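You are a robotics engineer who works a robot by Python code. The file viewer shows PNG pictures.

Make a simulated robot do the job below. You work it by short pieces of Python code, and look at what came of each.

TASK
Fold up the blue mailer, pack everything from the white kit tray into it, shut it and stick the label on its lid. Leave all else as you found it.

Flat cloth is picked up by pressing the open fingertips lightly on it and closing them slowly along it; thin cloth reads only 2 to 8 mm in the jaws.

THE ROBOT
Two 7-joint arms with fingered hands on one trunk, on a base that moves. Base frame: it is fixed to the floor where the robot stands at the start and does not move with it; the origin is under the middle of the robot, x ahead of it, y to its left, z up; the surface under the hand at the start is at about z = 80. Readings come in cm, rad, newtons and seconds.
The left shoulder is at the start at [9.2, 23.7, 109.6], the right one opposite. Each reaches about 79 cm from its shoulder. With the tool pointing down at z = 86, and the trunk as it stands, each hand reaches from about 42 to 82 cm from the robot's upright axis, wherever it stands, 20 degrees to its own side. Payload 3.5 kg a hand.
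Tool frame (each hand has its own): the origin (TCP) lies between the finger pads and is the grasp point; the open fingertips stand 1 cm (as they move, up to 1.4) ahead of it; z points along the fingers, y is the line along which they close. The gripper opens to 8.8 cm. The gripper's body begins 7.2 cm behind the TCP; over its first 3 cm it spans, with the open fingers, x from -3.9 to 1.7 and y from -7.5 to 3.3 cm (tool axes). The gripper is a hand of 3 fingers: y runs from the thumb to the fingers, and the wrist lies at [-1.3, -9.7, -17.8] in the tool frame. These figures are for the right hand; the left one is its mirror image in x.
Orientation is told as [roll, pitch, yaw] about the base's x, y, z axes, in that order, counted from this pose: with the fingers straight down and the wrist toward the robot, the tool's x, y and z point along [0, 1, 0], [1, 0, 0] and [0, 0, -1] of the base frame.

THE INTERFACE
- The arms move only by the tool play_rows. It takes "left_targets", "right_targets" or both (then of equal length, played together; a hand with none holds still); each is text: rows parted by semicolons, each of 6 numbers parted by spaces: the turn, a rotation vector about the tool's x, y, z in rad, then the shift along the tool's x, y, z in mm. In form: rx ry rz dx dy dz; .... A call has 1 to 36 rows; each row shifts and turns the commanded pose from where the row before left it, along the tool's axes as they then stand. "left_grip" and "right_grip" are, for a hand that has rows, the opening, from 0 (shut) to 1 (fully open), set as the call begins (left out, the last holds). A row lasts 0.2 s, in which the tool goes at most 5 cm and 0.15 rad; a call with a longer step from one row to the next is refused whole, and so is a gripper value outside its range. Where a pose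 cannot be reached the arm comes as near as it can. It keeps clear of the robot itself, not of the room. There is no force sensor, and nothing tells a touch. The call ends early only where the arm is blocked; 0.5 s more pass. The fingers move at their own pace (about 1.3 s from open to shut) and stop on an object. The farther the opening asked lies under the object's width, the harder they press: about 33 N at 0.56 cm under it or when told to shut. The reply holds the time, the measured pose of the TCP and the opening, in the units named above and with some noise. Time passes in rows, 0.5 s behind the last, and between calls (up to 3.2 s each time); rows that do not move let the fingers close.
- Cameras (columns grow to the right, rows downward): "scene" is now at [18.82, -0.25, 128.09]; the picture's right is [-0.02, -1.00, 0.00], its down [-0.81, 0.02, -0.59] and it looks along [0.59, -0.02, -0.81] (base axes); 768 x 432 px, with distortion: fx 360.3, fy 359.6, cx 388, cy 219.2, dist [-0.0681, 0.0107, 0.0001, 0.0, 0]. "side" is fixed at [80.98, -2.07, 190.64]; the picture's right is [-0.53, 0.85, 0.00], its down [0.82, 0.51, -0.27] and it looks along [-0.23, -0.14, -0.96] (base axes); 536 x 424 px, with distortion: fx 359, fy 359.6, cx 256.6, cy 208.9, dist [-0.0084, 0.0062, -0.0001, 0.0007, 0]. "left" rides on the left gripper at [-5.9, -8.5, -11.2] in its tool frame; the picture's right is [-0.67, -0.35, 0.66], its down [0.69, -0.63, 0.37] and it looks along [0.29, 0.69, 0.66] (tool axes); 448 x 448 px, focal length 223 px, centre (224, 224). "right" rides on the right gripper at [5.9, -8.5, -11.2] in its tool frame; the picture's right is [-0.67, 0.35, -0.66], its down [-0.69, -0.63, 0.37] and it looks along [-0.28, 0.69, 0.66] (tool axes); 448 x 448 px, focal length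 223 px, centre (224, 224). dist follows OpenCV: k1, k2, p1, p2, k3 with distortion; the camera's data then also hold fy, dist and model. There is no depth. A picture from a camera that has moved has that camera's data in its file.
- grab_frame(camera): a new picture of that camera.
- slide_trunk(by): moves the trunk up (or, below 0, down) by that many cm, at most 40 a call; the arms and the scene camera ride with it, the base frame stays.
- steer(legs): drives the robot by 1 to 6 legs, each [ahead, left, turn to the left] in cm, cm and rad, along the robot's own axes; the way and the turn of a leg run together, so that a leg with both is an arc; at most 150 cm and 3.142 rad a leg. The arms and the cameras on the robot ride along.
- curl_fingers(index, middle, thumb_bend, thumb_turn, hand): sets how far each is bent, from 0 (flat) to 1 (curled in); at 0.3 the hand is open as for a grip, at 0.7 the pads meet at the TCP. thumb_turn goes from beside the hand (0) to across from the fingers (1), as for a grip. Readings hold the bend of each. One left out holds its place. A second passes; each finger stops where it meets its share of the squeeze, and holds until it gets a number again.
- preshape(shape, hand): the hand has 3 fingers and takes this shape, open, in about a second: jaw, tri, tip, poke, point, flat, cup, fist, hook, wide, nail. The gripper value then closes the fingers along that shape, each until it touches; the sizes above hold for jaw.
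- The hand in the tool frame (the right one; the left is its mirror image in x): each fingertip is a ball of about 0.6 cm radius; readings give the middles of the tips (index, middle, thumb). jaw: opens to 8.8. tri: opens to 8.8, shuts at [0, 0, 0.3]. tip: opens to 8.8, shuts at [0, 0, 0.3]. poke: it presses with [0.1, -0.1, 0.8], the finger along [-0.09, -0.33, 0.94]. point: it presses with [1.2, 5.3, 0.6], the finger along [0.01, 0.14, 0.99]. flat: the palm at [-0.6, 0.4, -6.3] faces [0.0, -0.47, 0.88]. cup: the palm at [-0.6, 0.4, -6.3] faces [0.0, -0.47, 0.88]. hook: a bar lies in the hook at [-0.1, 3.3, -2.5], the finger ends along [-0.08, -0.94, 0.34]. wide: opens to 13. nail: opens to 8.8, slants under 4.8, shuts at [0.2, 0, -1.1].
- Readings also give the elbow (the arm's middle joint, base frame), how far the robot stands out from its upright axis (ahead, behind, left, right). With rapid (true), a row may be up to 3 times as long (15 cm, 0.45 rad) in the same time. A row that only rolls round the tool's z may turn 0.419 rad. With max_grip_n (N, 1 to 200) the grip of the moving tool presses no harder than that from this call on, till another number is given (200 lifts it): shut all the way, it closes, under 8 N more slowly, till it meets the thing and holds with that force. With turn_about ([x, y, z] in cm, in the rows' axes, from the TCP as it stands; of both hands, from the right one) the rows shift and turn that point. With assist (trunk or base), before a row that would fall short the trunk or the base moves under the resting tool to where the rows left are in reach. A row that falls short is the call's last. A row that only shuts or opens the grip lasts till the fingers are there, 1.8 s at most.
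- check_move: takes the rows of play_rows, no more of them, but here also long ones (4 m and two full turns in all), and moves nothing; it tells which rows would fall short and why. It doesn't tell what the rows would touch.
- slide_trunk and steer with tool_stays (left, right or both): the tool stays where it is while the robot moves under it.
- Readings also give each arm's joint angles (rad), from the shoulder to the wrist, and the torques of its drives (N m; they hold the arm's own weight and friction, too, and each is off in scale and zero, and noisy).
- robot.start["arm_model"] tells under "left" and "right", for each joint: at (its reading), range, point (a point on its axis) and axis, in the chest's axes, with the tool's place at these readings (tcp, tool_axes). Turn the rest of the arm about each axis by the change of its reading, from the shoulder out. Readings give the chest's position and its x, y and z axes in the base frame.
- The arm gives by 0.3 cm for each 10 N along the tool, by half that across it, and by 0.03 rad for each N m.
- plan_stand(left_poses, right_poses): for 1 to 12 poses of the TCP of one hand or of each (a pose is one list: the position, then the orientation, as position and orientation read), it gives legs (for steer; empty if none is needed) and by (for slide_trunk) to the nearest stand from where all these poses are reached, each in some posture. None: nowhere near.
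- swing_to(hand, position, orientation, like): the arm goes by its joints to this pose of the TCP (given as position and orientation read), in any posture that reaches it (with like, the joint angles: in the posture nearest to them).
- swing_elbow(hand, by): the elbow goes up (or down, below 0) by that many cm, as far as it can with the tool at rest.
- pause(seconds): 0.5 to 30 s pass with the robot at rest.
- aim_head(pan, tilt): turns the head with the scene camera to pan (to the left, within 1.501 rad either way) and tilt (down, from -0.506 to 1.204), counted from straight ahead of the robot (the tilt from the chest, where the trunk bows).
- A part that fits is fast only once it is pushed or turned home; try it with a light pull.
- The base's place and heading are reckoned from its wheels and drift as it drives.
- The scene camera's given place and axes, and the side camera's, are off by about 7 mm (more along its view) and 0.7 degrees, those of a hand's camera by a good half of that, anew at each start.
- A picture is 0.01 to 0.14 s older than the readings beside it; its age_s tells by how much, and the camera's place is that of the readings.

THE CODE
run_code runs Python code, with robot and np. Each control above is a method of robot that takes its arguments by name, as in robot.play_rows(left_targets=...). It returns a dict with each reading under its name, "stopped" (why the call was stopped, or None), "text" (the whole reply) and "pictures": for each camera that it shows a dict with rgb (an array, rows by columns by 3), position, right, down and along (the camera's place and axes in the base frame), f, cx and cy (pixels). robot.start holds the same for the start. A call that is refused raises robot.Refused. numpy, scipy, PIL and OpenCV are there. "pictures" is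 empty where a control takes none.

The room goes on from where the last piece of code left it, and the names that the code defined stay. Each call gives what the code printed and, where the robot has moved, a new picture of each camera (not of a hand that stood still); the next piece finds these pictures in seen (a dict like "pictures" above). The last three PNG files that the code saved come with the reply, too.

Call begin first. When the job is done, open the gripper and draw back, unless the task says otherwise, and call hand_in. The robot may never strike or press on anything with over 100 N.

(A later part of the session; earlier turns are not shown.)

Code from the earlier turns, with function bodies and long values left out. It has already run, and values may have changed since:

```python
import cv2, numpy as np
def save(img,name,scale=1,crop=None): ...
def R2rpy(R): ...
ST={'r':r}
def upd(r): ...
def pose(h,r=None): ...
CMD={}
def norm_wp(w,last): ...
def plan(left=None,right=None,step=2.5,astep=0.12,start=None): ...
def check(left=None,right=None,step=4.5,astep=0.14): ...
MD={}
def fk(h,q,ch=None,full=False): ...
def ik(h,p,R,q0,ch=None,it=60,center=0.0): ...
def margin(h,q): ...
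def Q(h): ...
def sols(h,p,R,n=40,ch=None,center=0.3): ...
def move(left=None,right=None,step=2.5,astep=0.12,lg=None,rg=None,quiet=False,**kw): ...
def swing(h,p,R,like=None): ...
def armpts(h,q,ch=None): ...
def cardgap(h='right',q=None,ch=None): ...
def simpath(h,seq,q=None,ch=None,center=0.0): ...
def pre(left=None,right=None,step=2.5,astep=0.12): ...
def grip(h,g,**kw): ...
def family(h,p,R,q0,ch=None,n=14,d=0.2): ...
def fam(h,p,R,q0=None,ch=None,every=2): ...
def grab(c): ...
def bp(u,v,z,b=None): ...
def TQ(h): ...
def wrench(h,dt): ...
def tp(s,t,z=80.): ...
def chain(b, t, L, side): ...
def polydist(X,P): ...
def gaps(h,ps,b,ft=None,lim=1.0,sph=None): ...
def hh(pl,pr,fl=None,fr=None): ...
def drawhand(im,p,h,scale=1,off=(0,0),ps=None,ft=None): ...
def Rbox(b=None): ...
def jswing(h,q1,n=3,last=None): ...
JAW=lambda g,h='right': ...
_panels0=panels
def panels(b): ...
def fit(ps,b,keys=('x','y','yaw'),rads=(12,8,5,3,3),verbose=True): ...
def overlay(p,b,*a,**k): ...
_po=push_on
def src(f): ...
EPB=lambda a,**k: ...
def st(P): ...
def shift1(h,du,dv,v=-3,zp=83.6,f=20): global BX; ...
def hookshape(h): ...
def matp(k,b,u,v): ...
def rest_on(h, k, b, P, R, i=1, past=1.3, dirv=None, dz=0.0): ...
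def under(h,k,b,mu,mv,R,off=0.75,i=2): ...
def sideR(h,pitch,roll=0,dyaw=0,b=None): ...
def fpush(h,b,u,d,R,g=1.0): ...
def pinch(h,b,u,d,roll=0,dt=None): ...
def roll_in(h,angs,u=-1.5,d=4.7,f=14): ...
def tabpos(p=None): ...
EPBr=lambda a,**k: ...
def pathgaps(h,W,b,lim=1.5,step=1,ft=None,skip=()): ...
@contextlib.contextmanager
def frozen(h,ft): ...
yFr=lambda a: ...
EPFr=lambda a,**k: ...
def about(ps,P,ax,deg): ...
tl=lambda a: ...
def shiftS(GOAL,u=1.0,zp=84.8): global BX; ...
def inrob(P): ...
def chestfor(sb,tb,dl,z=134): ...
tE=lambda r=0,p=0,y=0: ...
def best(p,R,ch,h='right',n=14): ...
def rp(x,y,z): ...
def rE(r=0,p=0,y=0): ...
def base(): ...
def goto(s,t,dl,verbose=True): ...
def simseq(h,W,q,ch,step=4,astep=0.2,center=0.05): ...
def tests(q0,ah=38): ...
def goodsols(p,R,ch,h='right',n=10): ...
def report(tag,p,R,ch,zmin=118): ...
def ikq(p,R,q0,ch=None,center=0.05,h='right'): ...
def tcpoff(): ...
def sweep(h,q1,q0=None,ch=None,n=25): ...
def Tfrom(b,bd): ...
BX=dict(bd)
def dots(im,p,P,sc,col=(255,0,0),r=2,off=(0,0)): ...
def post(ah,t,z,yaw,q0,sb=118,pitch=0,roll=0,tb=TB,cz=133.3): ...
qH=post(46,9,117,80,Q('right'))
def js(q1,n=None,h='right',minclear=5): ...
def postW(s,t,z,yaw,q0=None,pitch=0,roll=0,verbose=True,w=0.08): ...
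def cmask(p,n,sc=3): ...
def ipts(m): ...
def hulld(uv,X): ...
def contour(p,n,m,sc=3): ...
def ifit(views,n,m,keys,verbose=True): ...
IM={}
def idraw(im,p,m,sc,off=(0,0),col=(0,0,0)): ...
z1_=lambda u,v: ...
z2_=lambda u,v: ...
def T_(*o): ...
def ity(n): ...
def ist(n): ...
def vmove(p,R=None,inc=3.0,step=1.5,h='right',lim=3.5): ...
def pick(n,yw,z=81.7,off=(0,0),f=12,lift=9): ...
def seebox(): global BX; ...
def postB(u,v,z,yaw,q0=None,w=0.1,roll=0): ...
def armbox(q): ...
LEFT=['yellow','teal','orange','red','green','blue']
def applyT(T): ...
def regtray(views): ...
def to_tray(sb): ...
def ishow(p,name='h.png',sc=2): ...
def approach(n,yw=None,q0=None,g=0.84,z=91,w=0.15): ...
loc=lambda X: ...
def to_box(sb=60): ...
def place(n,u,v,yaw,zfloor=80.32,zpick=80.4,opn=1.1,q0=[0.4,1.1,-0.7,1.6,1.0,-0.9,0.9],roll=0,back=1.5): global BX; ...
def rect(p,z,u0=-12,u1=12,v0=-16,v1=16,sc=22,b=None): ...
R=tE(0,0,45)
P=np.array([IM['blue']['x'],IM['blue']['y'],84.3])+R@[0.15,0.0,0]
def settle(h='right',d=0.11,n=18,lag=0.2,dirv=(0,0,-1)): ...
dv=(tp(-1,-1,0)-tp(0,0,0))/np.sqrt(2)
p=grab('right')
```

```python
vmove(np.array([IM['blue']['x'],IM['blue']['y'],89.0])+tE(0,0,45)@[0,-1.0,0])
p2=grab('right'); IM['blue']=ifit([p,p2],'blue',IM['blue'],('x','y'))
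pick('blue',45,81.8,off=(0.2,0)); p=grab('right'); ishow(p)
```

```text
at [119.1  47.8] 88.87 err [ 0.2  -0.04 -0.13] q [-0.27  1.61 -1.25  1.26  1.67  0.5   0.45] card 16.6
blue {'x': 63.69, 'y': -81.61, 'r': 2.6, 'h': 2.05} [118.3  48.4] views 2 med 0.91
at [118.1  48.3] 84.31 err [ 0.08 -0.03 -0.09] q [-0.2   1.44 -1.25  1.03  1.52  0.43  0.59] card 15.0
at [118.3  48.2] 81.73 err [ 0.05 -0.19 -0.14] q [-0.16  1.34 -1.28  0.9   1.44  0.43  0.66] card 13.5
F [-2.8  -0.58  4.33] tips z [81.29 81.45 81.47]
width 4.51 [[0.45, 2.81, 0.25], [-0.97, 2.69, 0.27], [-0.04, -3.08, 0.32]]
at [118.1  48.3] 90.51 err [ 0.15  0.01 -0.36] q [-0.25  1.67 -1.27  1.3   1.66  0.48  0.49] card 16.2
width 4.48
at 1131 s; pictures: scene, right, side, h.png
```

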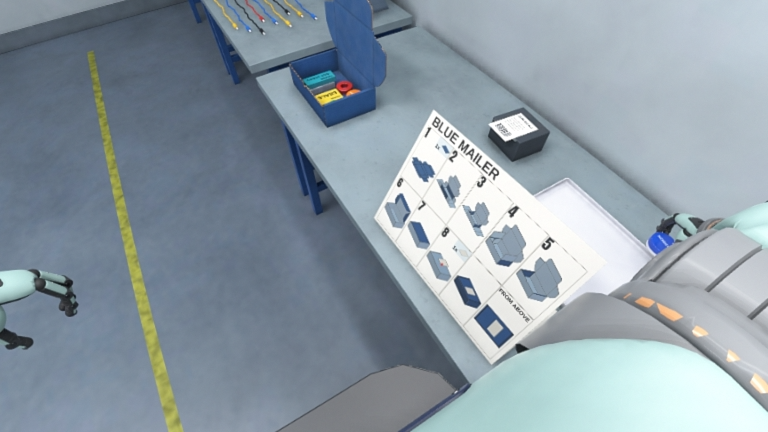

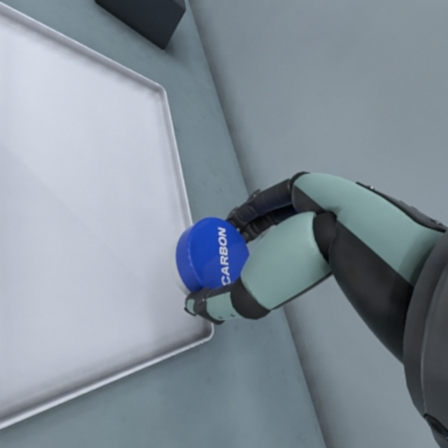

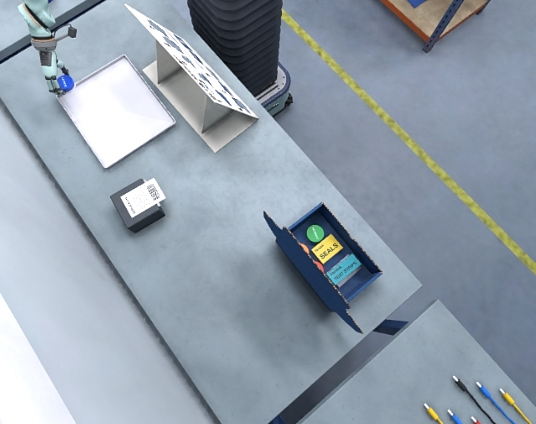

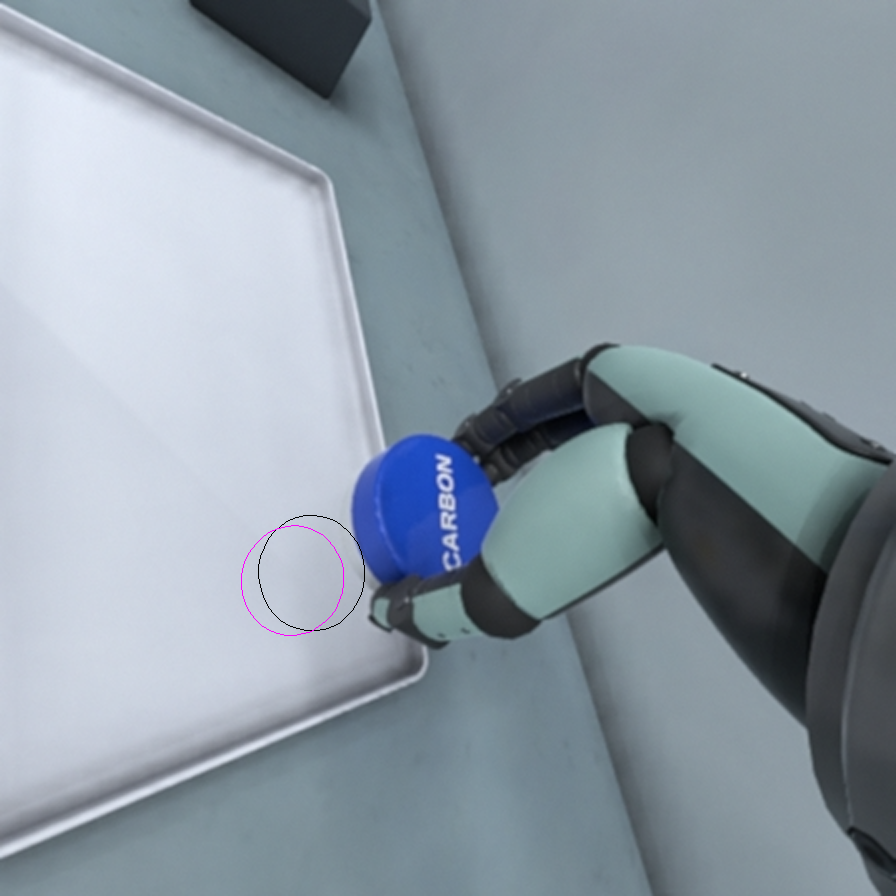

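```python
pc=grab('scene'); ps=grab('side')
srcp=np.float32([[433,111],[605,263],[494,362],[375,217]]); dst=np.float32([[0,0],[1200,0],[1200,840],[0,840]])
Hm=cv2.getPerspectiveTransform(srcp,dst); save(cv2.warpPerspective(pc['rgb'],Hm,(1200,840),flags=cv2.INTER_CUBIC),'card.png')
LEFT.remove('blue'); V=to_box(63)
save(cv2.resize(V[1]['rgb'][40:240,40:240],None,fx=4,fy=4,interpolation=cv2.INTER_CUBIC),'s.png')
```

```text
sweep s,t,z [112.  34.  90.] [131.  53. 127.] card 14.9 box 73.2
at [116.1  46.3] 104.14 q [-0.06  2.1  -1.51  1.65  1.45  0.55  0.67] card 16.0
sweep s,t,z [ 88.  23. 103.] [130.  51. 140.] card 14.7 box 50.4
at [91.9 35.5] 117.16 q [ 0.63  2.13 -1.1   1.85  1.56 -0.71  1.21] card 19.1
base [ 94.36 -25.39  90.62]
sweep s,t,z [ 43.  -2. 113.] [ 73.  40. 140.] card 17.9 box 13.9
at [47.8  8.1] 117.05 q [ 0.7   1.38 -0.56  2.07  1.48 -1.59  1.48] card 19.4
base [ 62.52 -25.92  90.33]
{'x': 48.61, 'y': 17.5, 'yaw': -9.56, 'F': 87.86, 'z': 80.3, 'B': 90.07, 'Sl': 90.0, 'Sr': 90.0, 'L': -1.42, 'EFl': 90.0, 'EFr': 90.0, 'EBl': 90.0, 'EBr': 90.0, 'Il': 180.0, 'Ir': 180.0} n [230, 92] med 0.75
box [23.7 17.5] base [ 61.53 -24.51  88.86] w 4.5
at 1144 s; pictures: scene, right, left, side, card.png, s.png
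```

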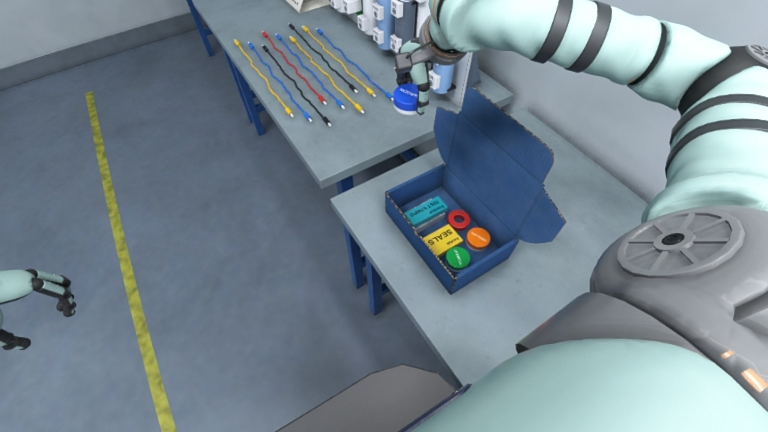

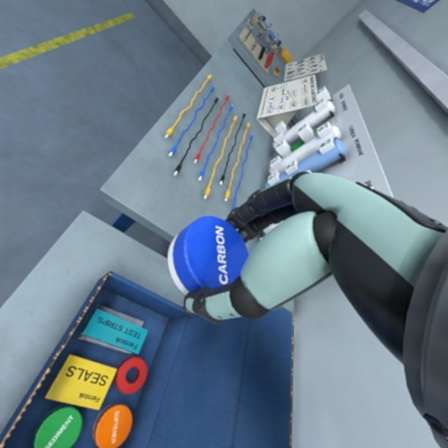

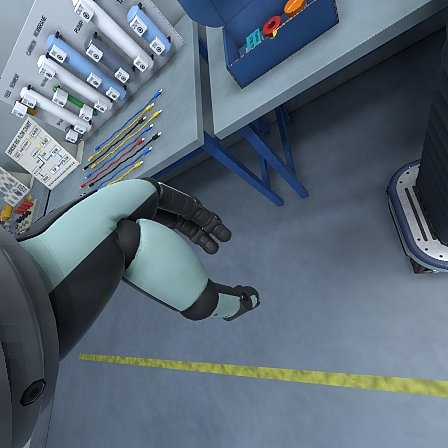

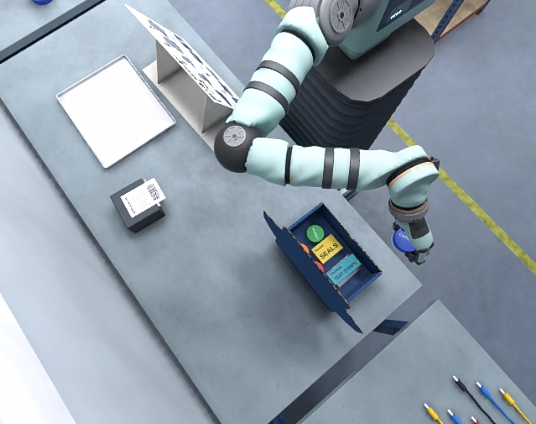

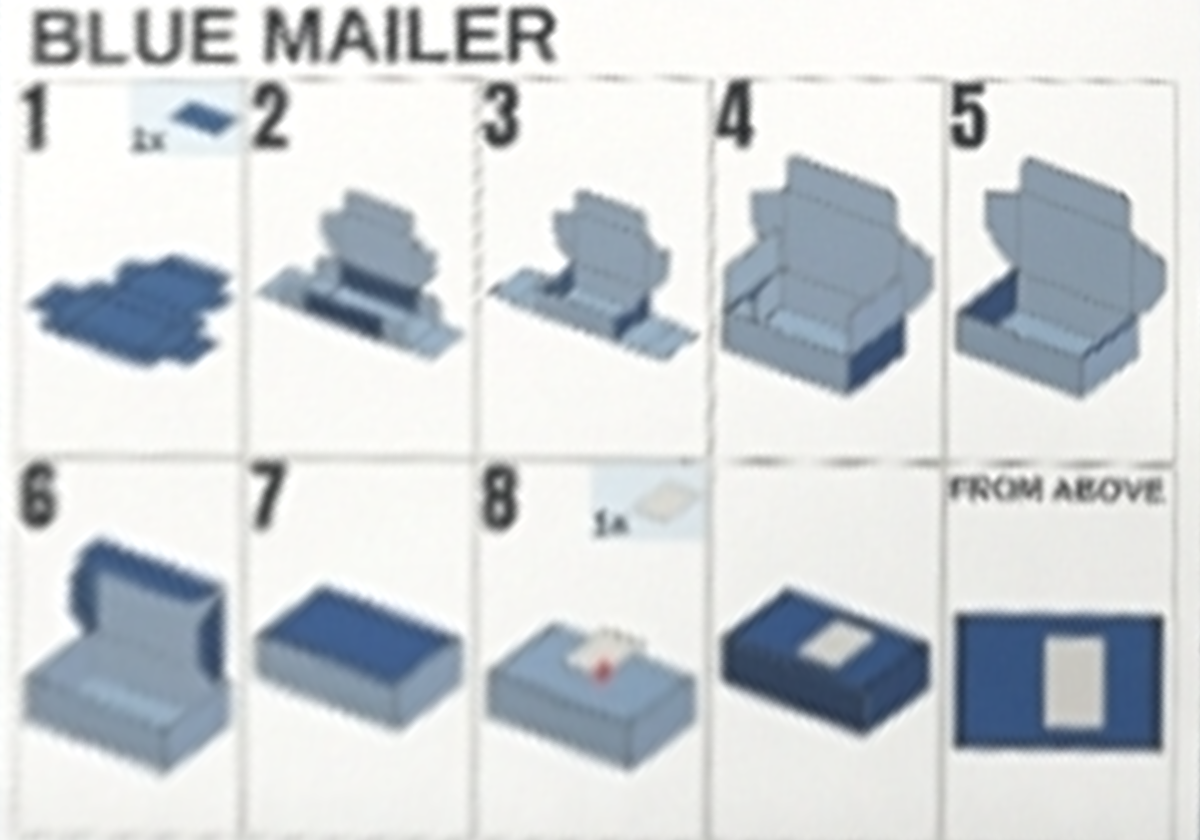

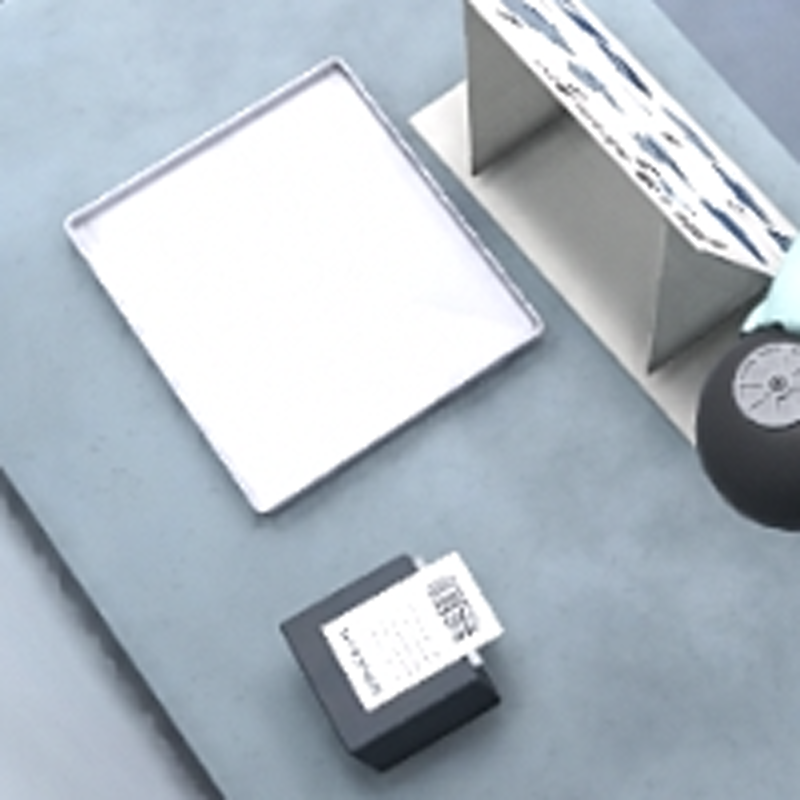

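```python
p=place('blue',-2.2,-1.5,30,zfloor=81.7,zpick=80.42,opn=1.1,q0=[0.2,1.01,-0.9,1.7,0.6,-1.4,2.3],back=0.0)
```

```text
[ 0.2   1.   -0.65  1.94  0.88 -1.91  2.42] mg 0.57 card 15.3 [54.4 23.9] 116.0
arm-lid 8.248124564272397
sweep s,t,z [12.  0. 92.] [ 37.  20. 140.] card 15.3 box 5.3
at [25.  15.3] 92.38 q [ 0.19  0.97 -0.62  1.93  0.86 -1.92  2.39] card 14.8
{'x': 48.69, 'y': 17.52, 'yaw': -9.38, 'F': 87.86, 'z': 80.3, 'B': 90.07, 'Sl': 90.0, 'Sr': 90.0, 'L': -1.42, 'EFl': 90.0, 'EFr': 90.0, 'EBl': 90.0, 'EBr': 90.0, 'Il': 180.0, 'Ir': 180.0} n [205, 76] med 0.78
at [25.1 15.1] 87.98 err [ 0.14  0.09 -0.03] q [ 0.18  0.92 -0.68  1.81  0.72 -1.77  2.35] card 14.1
at [25.2 15.5] 85.52 err [ 0.11 -0.01 -0.09] q [ 0.18  0.89 -0.72  1.73  0.65 -1.68  2.33] card 13.8
at [25.1 15.4] 83.5 err [ 0.06  0.04 -0.05] q [ 0.18  0.85 -0.74  1.66  0.59 -1.62  2.32] card 13.6
z 0.49 F [-0.1 -1.1  1.7]; z 0.29 F [ 0.5 -2.8  3.3]; z 0.30 F [0.5 0.8 0.6]; z 0.23 F [ 0.7 -2.3  7.2]; at [25.1 15.3] 85.99 err [-0.02  0.05 -0.17] q [ 0.18  0.89 -0.71  1.75  0.66 -1.7   2.33] card 13.6
at [25.2 15.5] 92.66 err [0.18 0.01 0.01] q [ 0.16  0.97 -0.6   1.95  0.84 -1.9   2.37] card 14.4
at 1157 s; pictures: scene, right, left, side, h.png
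```

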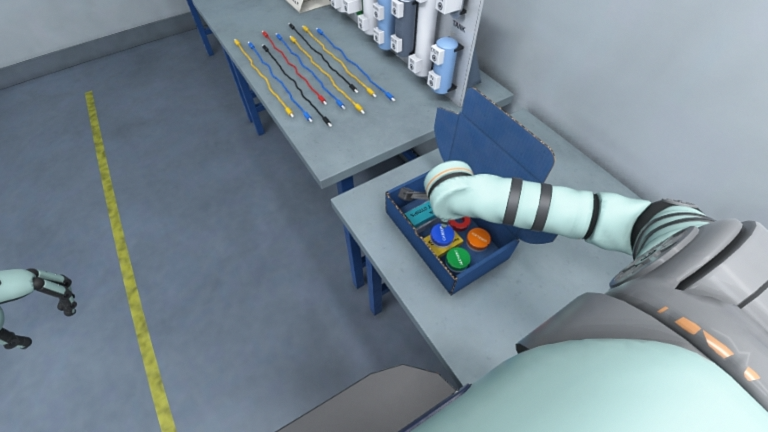

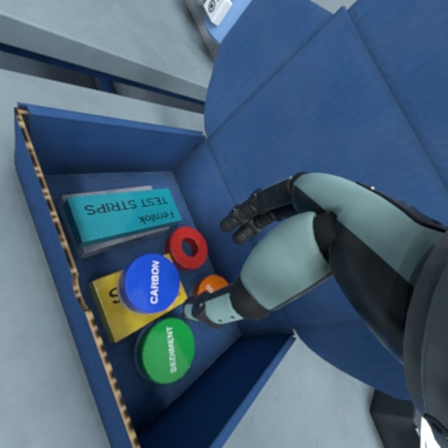

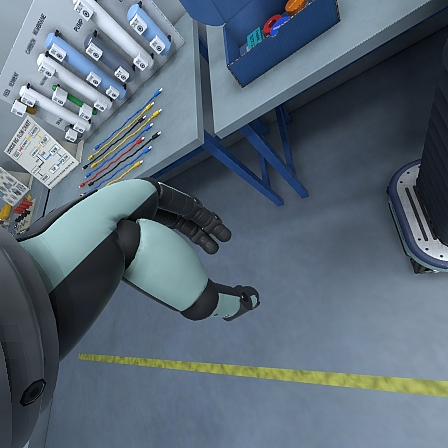

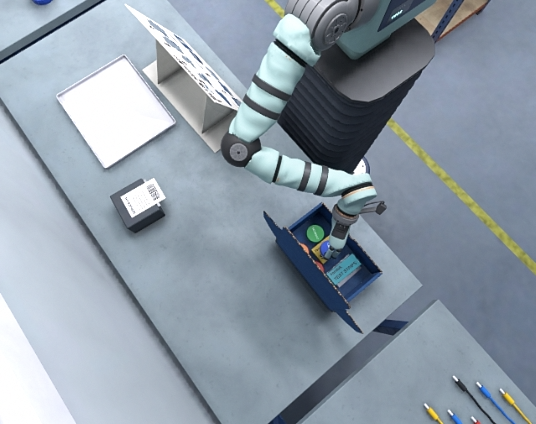

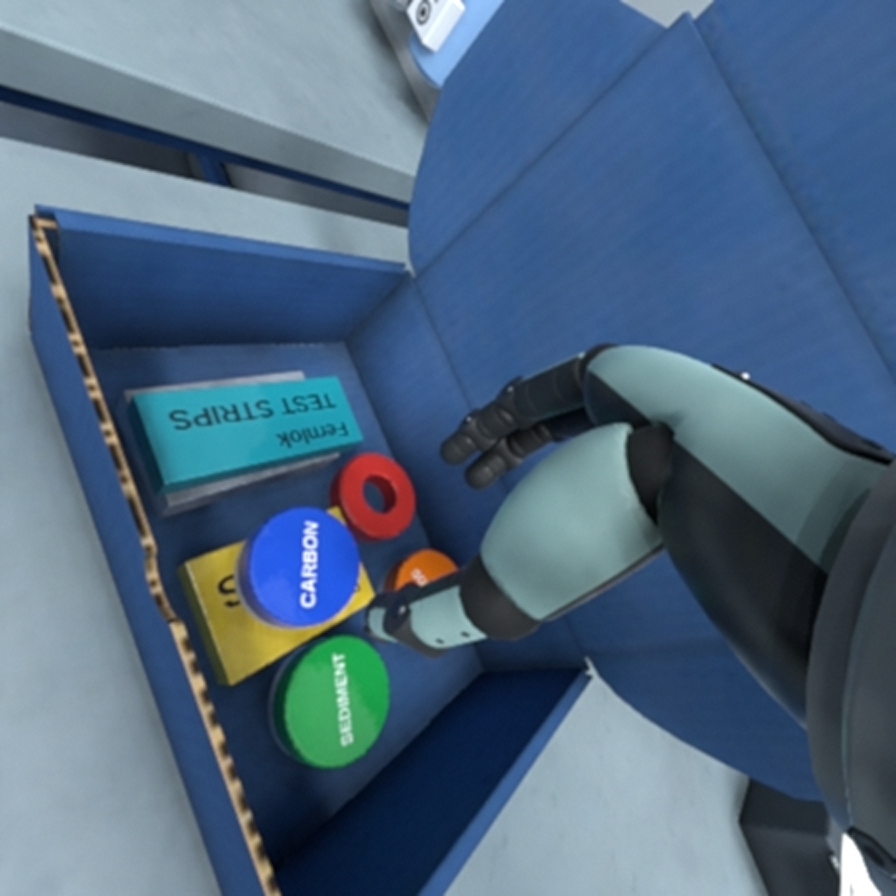

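```python
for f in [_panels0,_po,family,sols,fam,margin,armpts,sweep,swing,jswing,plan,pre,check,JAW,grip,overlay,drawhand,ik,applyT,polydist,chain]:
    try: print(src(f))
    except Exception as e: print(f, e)
Ps,Ts=panels(dict(BX,x=0,y=0,yaw=0,B=0,L=0,F=0,Sl=0,Sr=0,Il=0,Ir=0,EFl=0,EFr=0,EBl=0,EBr=0))
for k in ('floor','F','B','L','T','Wl'): print(k,Ps[k][:,:2].round(2).tolist())
```

```text
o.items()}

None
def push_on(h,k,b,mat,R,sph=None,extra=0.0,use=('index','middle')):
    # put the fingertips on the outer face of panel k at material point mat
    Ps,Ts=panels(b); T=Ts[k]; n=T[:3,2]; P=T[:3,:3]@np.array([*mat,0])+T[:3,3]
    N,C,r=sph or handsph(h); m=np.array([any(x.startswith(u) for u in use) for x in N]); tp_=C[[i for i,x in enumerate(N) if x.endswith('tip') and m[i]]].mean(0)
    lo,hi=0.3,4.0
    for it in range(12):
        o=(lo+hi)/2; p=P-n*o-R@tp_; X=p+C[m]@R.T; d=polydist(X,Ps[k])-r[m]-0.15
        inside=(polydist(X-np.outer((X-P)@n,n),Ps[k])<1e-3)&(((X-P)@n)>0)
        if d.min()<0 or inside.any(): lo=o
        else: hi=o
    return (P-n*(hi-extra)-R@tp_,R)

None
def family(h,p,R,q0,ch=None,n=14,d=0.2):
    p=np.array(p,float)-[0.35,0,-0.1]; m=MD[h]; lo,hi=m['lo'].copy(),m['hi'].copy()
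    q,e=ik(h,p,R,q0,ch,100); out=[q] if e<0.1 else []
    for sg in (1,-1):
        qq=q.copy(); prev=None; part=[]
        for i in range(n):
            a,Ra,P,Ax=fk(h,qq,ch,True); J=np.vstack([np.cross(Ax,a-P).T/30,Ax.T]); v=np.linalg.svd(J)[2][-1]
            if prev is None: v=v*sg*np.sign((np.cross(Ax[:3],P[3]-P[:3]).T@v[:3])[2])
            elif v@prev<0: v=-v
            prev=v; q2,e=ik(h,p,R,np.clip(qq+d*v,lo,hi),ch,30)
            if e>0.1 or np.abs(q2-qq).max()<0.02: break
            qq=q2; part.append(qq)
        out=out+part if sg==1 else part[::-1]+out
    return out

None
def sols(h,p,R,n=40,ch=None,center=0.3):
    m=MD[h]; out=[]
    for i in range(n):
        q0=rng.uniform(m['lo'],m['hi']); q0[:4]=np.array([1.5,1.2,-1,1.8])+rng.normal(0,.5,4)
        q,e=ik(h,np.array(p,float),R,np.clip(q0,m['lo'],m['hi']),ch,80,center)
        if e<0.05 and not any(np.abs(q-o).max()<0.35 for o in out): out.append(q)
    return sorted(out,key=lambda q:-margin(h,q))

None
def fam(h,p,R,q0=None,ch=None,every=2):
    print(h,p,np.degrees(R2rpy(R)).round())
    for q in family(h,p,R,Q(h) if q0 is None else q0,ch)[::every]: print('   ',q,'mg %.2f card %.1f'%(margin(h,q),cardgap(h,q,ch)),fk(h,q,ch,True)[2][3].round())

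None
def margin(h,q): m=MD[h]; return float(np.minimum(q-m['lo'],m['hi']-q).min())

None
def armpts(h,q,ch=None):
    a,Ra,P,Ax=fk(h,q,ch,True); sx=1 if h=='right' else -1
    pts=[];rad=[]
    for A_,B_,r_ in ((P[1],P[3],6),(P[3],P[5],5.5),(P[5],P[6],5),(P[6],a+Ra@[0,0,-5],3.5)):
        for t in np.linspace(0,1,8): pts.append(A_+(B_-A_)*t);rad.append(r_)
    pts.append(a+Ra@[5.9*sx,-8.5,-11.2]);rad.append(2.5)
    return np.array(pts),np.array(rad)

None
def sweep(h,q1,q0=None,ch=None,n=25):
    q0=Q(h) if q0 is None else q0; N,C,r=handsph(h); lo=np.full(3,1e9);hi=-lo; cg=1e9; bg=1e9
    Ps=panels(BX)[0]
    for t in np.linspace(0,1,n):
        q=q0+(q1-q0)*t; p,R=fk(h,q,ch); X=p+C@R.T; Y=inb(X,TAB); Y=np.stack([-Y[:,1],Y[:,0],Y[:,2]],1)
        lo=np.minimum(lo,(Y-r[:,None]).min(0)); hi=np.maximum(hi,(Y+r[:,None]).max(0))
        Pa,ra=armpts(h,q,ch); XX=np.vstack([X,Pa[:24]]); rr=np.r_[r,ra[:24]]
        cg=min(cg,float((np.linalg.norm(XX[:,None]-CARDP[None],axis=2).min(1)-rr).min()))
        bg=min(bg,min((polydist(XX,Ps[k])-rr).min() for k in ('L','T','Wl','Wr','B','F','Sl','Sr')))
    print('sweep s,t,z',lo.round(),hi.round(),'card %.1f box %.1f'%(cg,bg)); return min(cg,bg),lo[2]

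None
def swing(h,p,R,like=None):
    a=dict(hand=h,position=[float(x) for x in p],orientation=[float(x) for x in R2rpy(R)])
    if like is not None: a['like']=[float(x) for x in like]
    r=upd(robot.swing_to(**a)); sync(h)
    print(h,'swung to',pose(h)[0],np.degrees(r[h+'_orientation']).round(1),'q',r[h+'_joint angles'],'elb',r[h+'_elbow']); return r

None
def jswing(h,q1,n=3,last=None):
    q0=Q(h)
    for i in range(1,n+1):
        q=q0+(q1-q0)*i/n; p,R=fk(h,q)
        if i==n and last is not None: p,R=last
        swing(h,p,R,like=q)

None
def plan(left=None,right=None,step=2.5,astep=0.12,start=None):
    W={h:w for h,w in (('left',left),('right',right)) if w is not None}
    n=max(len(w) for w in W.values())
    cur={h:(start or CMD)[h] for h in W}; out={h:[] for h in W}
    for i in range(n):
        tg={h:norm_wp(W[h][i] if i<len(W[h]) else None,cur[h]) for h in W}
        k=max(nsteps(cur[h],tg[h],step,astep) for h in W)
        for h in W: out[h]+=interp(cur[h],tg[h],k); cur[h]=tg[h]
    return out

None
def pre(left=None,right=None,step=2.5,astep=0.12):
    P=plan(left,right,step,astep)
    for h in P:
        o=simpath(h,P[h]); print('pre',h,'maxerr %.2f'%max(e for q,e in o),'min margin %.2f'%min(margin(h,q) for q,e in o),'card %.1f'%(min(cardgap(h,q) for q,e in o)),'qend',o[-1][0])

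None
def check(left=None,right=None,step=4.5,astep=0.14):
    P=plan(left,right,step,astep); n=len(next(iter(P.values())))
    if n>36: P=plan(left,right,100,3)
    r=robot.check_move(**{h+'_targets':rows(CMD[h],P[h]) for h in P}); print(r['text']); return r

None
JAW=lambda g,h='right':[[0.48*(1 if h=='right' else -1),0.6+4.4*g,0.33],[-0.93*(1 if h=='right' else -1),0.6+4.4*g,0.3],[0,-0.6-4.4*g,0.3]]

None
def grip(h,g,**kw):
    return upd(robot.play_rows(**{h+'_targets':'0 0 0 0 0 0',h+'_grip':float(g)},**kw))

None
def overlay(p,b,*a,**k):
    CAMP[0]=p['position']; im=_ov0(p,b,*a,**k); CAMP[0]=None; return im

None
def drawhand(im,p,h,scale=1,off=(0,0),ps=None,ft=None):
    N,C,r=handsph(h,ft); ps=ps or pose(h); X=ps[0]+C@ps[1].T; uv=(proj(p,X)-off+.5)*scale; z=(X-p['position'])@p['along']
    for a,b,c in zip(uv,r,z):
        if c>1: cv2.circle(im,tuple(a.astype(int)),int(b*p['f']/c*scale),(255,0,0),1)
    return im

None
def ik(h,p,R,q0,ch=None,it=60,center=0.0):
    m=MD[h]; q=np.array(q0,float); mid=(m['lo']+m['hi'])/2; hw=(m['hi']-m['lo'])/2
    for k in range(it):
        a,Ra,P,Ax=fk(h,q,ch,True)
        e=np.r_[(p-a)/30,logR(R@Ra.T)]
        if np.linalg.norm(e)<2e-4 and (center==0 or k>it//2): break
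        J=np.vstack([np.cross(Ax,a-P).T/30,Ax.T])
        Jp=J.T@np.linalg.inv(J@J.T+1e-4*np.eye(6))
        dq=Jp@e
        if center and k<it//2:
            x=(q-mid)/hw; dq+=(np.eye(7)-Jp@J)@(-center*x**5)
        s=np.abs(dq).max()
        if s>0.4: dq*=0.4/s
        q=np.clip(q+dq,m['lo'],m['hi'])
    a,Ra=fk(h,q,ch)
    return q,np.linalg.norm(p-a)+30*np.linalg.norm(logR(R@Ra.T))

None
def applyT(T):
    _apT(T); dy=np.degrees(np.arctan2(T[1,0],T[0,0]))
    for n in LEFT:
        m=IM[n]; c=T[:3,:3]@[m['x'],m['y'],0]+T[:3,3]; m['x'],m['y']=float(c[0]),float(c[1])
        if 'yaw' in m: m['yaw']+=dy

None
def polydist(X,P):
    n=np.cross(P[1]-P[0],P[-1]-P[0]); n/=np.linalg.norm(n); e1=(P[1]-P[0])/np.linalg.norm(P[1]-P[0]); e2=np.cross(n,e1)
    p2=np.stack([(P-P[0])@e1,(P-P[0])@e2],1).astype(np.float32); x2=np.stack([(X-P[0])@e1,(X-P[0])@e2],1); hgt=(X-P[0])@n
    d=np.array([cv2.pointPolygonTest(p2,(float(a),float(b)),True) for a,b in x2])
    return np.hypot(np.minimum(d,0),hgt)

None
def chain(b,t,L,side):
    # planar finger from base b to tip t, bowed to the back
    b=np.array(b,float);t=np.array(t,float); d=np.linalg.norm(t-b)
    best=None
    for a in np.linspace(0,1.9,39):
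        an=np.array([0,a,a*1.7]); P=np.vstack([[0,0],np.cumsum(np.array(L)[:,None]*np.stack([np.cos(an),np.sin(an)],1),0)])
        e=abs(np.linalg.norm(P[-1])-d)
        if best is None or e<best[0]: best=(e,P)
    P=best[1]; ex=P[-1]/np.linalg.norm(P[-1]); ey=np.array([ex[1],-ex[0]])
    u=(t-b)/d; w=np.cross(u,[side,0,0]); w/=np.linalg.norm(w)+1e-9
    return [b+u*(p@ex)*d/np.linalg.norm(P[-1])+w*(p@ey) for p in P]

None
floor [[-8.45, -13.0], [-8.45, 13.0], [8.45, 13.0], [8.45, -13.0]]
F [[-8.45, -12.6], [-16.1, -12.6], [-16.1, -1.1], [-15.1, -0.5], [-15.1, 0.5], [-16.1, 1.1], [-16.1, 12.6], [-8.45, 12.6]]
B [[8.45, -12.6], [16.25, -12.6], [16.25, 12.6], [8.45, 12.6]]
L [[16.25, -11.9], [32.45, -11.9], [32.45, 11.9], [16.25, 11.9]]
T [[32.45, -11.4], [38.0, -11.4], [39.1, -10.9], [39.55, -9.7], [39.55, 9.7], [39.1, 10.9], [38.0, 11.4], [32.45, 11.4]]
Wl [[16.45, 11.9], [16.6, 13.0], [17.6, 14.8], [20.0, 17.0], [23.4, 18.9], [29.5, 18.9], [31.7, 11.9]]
at 1157 s; pictures: none, as the robot has not moved
```

```python
print(Q('left'),Q('right'),MD['right']['lo'],MD['right']['hi'],MD['left']['lo'],MD['left']['hi'])
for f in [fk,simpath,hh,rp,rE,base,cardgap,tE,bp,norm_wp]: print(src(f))
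print({k:v for k,v in ST['r'].items() if k.startswith(('chest','trunk','stands','robot'))})
ql=Q('left'); p_,R_=fk('right',ql); print(st(p_),p_[2]); sweep('right',qH); sweep('right',ql,qH)
```

```text
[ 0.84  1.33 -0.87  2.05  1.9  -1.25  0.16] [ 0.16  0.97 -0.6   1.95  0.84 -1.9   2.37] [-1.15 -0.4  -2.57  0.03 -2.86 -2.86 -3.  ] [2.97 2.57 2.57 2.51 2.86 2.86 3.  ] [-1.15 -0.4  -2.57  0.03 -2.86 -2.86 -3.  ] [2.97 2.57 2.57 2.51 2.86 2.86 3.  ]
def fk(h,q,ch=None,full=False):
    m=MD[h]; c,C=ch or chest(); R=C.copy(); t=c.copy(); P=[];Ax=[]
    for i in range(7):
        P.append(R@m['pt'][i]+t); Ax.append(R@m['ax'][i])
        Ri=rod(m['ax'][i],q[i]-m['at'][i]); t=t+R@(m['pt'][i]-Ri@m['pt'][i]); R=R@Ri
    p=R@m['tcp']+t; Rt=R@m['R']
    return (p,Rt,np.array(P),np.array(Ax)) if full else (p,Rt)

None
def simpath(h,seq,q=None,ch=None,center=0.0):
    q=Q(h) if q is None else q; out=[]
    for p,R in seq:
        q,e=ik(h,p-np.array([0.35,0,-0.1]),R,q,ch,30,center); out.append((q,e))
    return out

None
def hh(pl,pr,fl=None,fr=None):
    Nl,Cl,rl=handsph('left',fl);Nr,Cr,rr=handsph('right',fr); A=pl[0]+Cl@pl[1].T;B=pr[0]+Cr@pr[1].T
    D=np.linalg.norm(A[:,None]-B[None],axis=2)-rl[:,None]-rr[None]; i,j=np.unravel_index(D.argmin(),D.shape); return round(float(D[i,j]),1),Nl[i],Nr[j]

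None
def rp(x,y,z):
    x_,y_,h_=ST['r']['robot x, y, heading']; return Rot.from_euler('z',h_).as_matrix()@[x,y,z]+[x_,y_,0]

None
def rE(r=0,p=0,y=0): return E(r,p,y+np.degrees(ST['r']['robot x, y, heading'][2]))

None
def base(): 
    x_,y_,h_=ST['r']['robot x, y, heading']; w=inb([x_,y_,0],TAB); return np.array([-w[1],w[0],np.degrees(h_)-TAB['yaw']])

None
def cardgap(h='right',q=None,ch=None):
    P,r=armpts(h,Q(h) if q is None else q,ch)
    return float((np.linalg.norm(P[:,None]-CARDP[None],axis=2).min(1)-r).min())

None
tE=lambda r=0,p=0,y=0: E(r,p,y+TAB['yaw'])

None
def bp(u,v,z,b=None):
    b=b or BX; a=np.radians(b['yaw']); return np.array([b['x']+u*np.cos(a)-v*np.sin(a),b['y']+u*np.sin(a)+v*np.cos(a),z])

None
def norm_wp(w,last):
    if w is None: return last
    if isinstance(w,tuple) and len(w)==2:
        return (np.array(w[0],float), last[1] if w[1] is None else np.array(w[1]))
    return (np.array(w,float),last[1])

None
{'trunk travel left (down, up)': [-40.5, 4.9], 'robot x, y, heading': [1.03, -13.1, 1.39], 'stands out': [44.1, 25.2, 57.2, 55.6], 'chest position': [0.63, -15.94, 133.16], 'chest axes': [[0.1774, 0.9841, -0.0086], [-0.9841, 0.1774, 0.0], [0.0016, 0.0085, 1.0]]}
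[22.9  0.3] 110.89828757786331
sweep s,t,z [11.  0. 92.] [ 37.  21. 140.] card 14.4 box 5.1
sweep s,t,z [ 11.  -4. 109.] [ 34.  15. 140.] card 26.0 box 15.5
at 1157 s; pictures: none, as the robot has not moved
```

```python
js(qH,minclear=1.5); js(ql)
goto(58,-36,90); goto(32,-36,90); goto(32,-36,0); goto(23.7,-31,0)
upd(robot.aim_head(pan=0.0,tilt=0.95))
V=seebox(); save(overlay(V[0],BX),'o.png')
```

```text
sweep s,t,z [11.  0. 92.] [ 37.  21. 140.] card 14.4 box 5.1
at [16.  10.1] 116.31 q [ 0.69  1.35 -0.55  2.06  1.46 -1.61  1.48] card 26.2
sweep s,t,z [ 11.  -4. 109.] [ 34.  15. 140.] card 26.2 box 15.3
at [22.2  0.4] 110.85 q [ 0.84  1.33 -0.85  2.05  1.9  -1.26  0.16] card 27.2
base [ 58.25 -35.79  90.06]
base [ 31.4  -36.24  90.64]
base [ 32.19 -35.69   0.8 ]
base [ 24.   -31.32  -0.12]
{'x': 48.45, 'y': 19.73, 'yaw': -7.72, 'F': 87.86, 'z': 80.3, 'B': 90.07, 'Sl': 90.0, 'Sr': 90.0, 'L': -1.42, 'EFl': 90.0, 'EFr': 90.0, 'EBl': 90.0, 'EBr': 90.0, 'Il': 180.0, 'Ir': 180.0} n [202, 204] med 0.62
box [23.7 17.5] base [ 24.68 -30.89  -1.97] w 5.66
at 1174 s; pictures: scene, right, left, side, o.png
```

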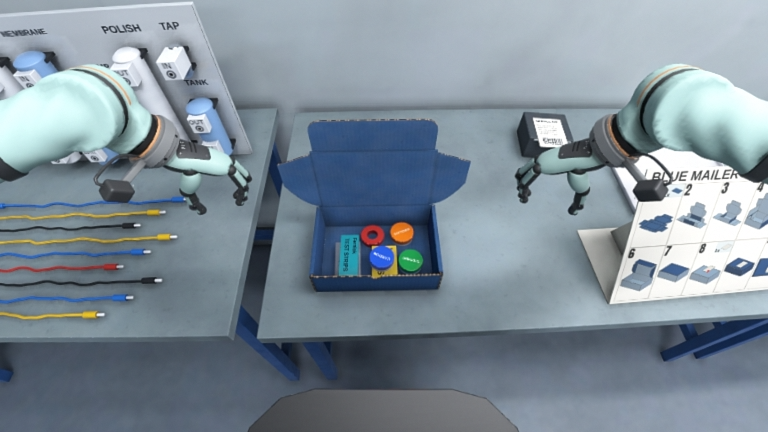

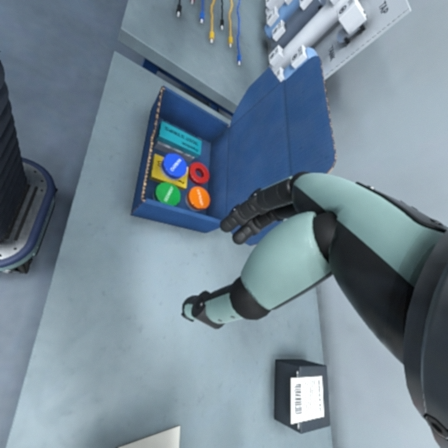

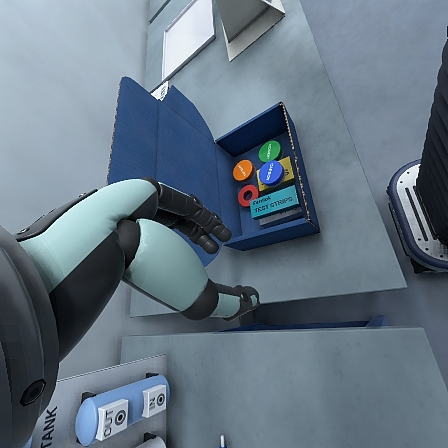

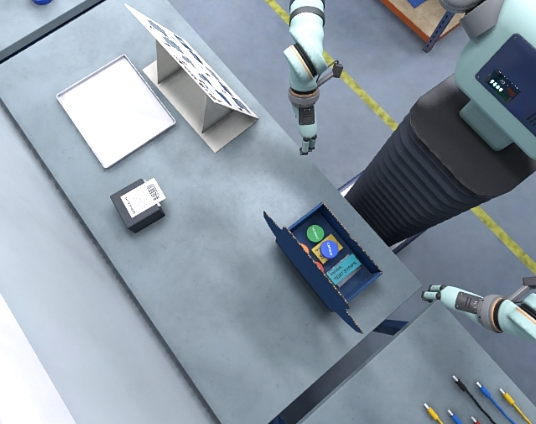

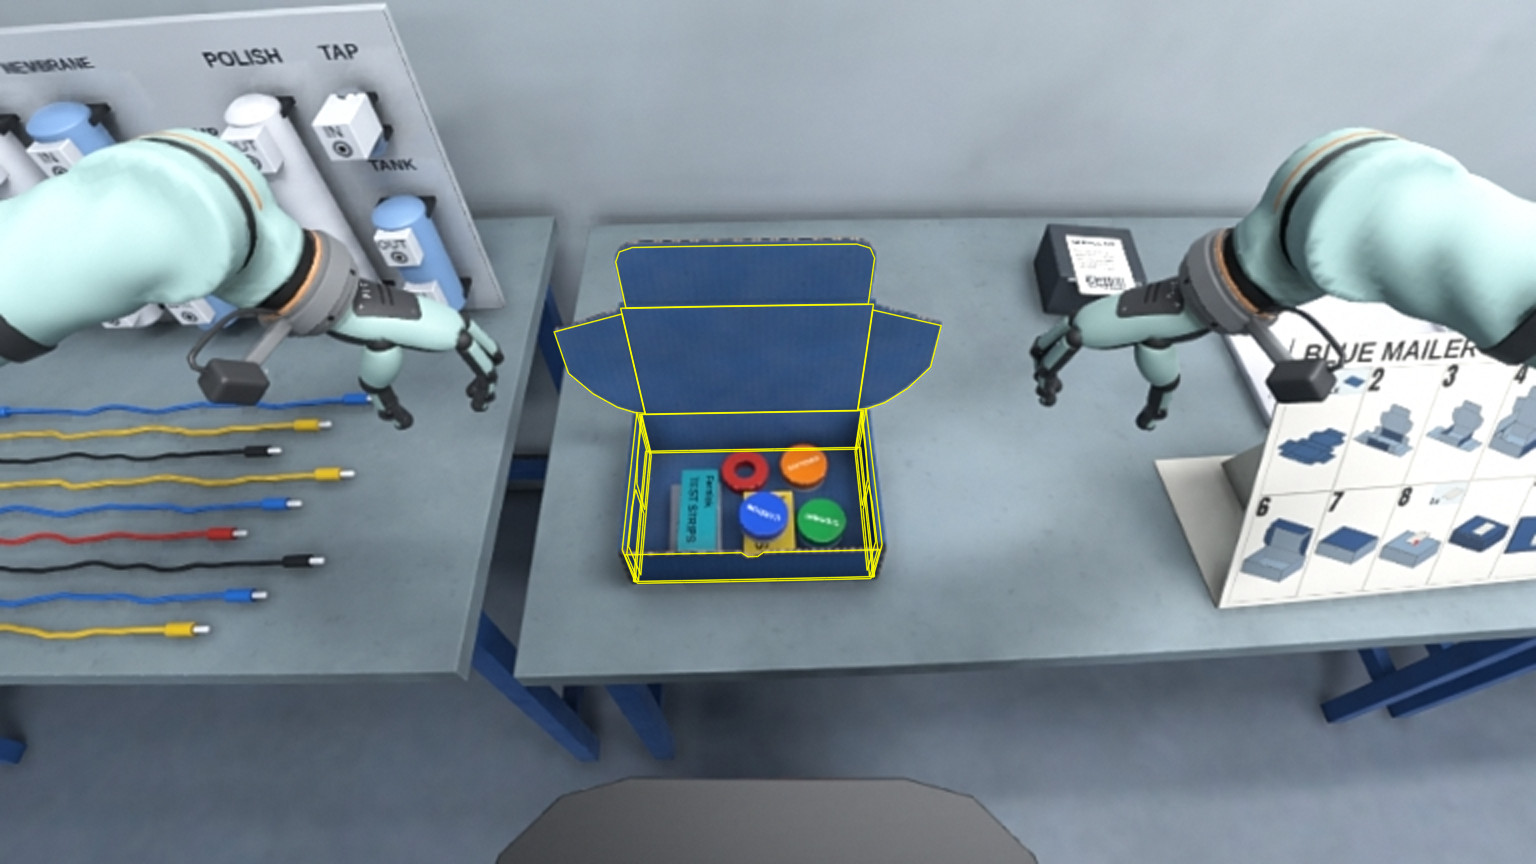

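```python
goto(23.7,-27.5,0); V=seebox()
BX=fit([V[0],V[2],V[3]],BX,('x','y','yaw','L','T','Wl','Wr','F'),(6,4,3,2))
SG={'left':1,'right':-1}; WN={'left':'Wl','right':'Wr'}
def lpt(k,b,mu,mv,off=0):
    T=panels(b)[1][k]; return T[:3,:3]@np.array([mu,mv,off])+T[:3,3]
def wpt(h,b,a,w,off): return lpt(WN[h],b,16.25+a,SG[h]*(11.9+w),off)
def twopt(h,Pt,Pf,zhint,fi=1,shape=JAW):
    # pose with thumb tip at Pt and finger fi at Pf, tool z as near to zhint as can be
    D=np.linalg.norm(Pf-Pt); x=shape(0.5,h)[fi][0]; g=float(np.clip((np.sqrt(max(D*D-x*x,0))/2-0.6)/4.4,0,1)); ft=np.array(shape(g,h))
    a=ft[fi]-ft[2]; a/=np.linalg.norm(a); b_=(Pf-Pt)/D
    def fr(a,z): z=z-a*(z@a); z/=np.linalg.norm(z); return np.stack([a,z,np.cross(a,z)],1)
    R=fr(b_,np.array(zhint,float))@fr(a,np.array([0,0,1.])).T
    return ((Pt+Pf)/2-R@(ft[fi]+ft[2])/2,R),g
def couple(h,b,a=11.3,wt=6.0,wf=2.6,clr=0,tilt=15):
    z=Rbox()@[np.sin(np.radians(tilt)),0,-np.cos(np.radians(tilt))]
    return twopt(h,wpt(h,b,a,wt,-0.72-clr),wpt(h,b,a,wf,0.72+clr),z)
h='left'
for tilt in (0,20):
  q=Q(h)
  for W,clr in ((0,0.7),(0,0),(25,0),(50,0),(75,0),(100,0)):
    b=dict(BX,Wl=W,Wr=W); ps,g=couple(h,b,clr=clr,tilt=tilt); q,e=ik(h,ps[0],ps[1],q,None,100)
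    pr,gr=couple('right',b,clr=clr,tilt=tilt)
    print(tilt,W,np.degrees(R2rpy(Rbox().T@ps[1])).round(),'g %.2f'%g,q,'e %.1f mg %.2f'%(e,margin(h,q)),gaps(h,ps,b,JAW(g,h),0.6),hh(ps,pr,JAW(g,'left'),JAW(gr,'right')))
```

```text
base [ 22.94 -27.31   0.21]
{'x': 48.67, 'y': 19.96, 'yaw': -8.16, 'F': 87.86, 'z': 80.3, 'B': 90.07, 'Sl': 90.0, 'Sr': 90.0, 'L': -1.42, 'EFl': 90.0, 'EFr': 90.0, 'EBl': 90.0, 'EBr': 90.0, 'Il': 180.0, 'Ir': 180.0} n [194, 196] med 1.02
box [23.7 17.5] base [ 23.53 -27.5    0.64] w 5.66
{'x': 48.46, 'y': 19.85, 'yaw': -7.98, 'F': 88.13, 'z': 80.3, 'B': 90.07, 'Sl': 90.0, 'Sr': 90.0, 'L': -1.45, 'EFl': 90.0, 'EFr': 90.0, 'EBl': 90.0, 'EBr': 90.0, 'T': -3.17, 'Wl': -0.3, 'Wr': -2.34, 'Il': 180.0, 'Ir': 180.0} n [190, 211, 169] med 0.53
0 0 [   0.   -1. -142.] g 0.36 [ 1.29  0.22  0.29  0.03  1.11 -2.17 -1.69] e 7.5 mg 0.00 {} (25.2, 'middle', 'middle')
0 0 [   0.   -1. -128.] g 0.27 [ 1.31  0.23  0.48  0.03  0.98 -2.04 -1.59] e 5.1 mg 0.00 {'middle/Wl': 0.2, 'middletip/Wl': 0.0, 'thumb/Wl': 0.1, 'thumbtip/Wl': 0.0} (24.4, 'middle', 'middle')
0 25 [  -0.    0. -103.] g 0.27 [ 2.97  2.57  1.82  0.03  1.9  -1.59 -3.  ] e 146.8 mg 0.00 {'middle/Wl': 0.2, 'middletip/Wl': 0.0, 'thumb/Wl': 0.1, 'thumbtip/Wl': 0.0} (22.4, 'middle', 'middle')
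0 50 [ -0.   1. -78.] g 0.27 [ 2.97  2.57  1.97  0.03  1.72 -1.33 -3.  ] e 156.1 mg 0.00 {'middle/Wl': 0.2, 'middletip/Wl': 0.0, 'thumb/Wl': 0.1, 'thumbtip/Wl': 0.0} (20.5, 'middle', 'middle')
0 75 [ -0.   1. -53.] g 0.27 [ 2.97  2.57  2.2   0.03  1.61 -1.09 -3.  ] e 163.6 mg 0.00 {'middle/Wl': 0.2, 'middletip/Wl': 0.0, 'thumb/Wl': 0.1, 'thumbtip/Wl': 0.0} (18.6, 'index', 'index')
0 100 [ -0.   1. -28.] g 0.27 [ 2.97  2.57  2.45  0.03  1.56 -0.9  -3.  ] e 170.5 mg 0.00 {'middle/L': -0.3, 'middle/T': 0.1, 'middle/Wl': 0.2, 'middletip/Wl': 0.0, 'thumb/Wl': 0.1, 'thumbtip/Wl': 0.0} (14.9, 'cam', 'cam')
20 0 [  16.    2. -142.] g 0.36 [ 1.12  0.45 -0.89  0.6   2.38 -1.96 -1.7 ] e 0.0 mg 0.48 {} (26.3, 'middle', 'middle')
20 0 [  18.    4. -127.] g 0.27 [ 0.99  0.61 -0.88  0.97  2.24 -1.63 -1.52] e 0.0 mg 0.62 {'middle/Wl': 0.3, 'middletip/Wl': 0.0, 'thumb/Wl': -0.2, 'thumbtip/Wl': 0.0} (25.1, 'middle', 'middle')
20 25 [  19.    5. -102.] g 0.27 [ 0.86  0.78 -0.92  1.4   1.9  -1.19 -1.05] e 0.0 mg 0.96 {'middle/Wl': 0.3, 'middletip/Wl': 0.0, 'thumb/Wl': -0.2, 'thumbtip/Wl': 0.0} (22.4, 'middle', 'middle')
20 50 [ 17.   5. -77.] g 0.27 [ 0.87  0.83 -1.03  1.63  1.47 -1.   -0.33] e 0.0 mg 0.88 {'middle/Wl': 0.3, 'middletip/Wl': 0.0, 'thumb/Wl': -0.2, 'thumbtip/Wl': 0.0} (19.7, 'middle', 'middle')
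20 75 [ 12.   4. -52.] g 0.27 [ 0.87  0.78 -1.04  1.71  1.18 -1.14  0.4 ] e 0.0 mg 0.80 {'middle/Wl': 0.3, 'middletip/Wl': 0.0, 'thumb/Wl': -0.0, 'thumbtip/Wl': 0.0} (16.2, 'index', 'index')
20 100 [  4.   2. -28.] g 0.27 [ 0.84  0.68 -0.99  1.72  1.04 -1.33  0.99] e 0.0 mg 0.80 {'middle/L': -0.2, 'middle/T': 0.2, 'middle/Wl': 0.3, 'middletip/Wl': 0.0, 'thumb/Wl': 0.1, 'thumbtip/Wl': 0.0} (12.9, 'cam', 'cam')
at 1175 s; pictures: scene, right, left, side
```

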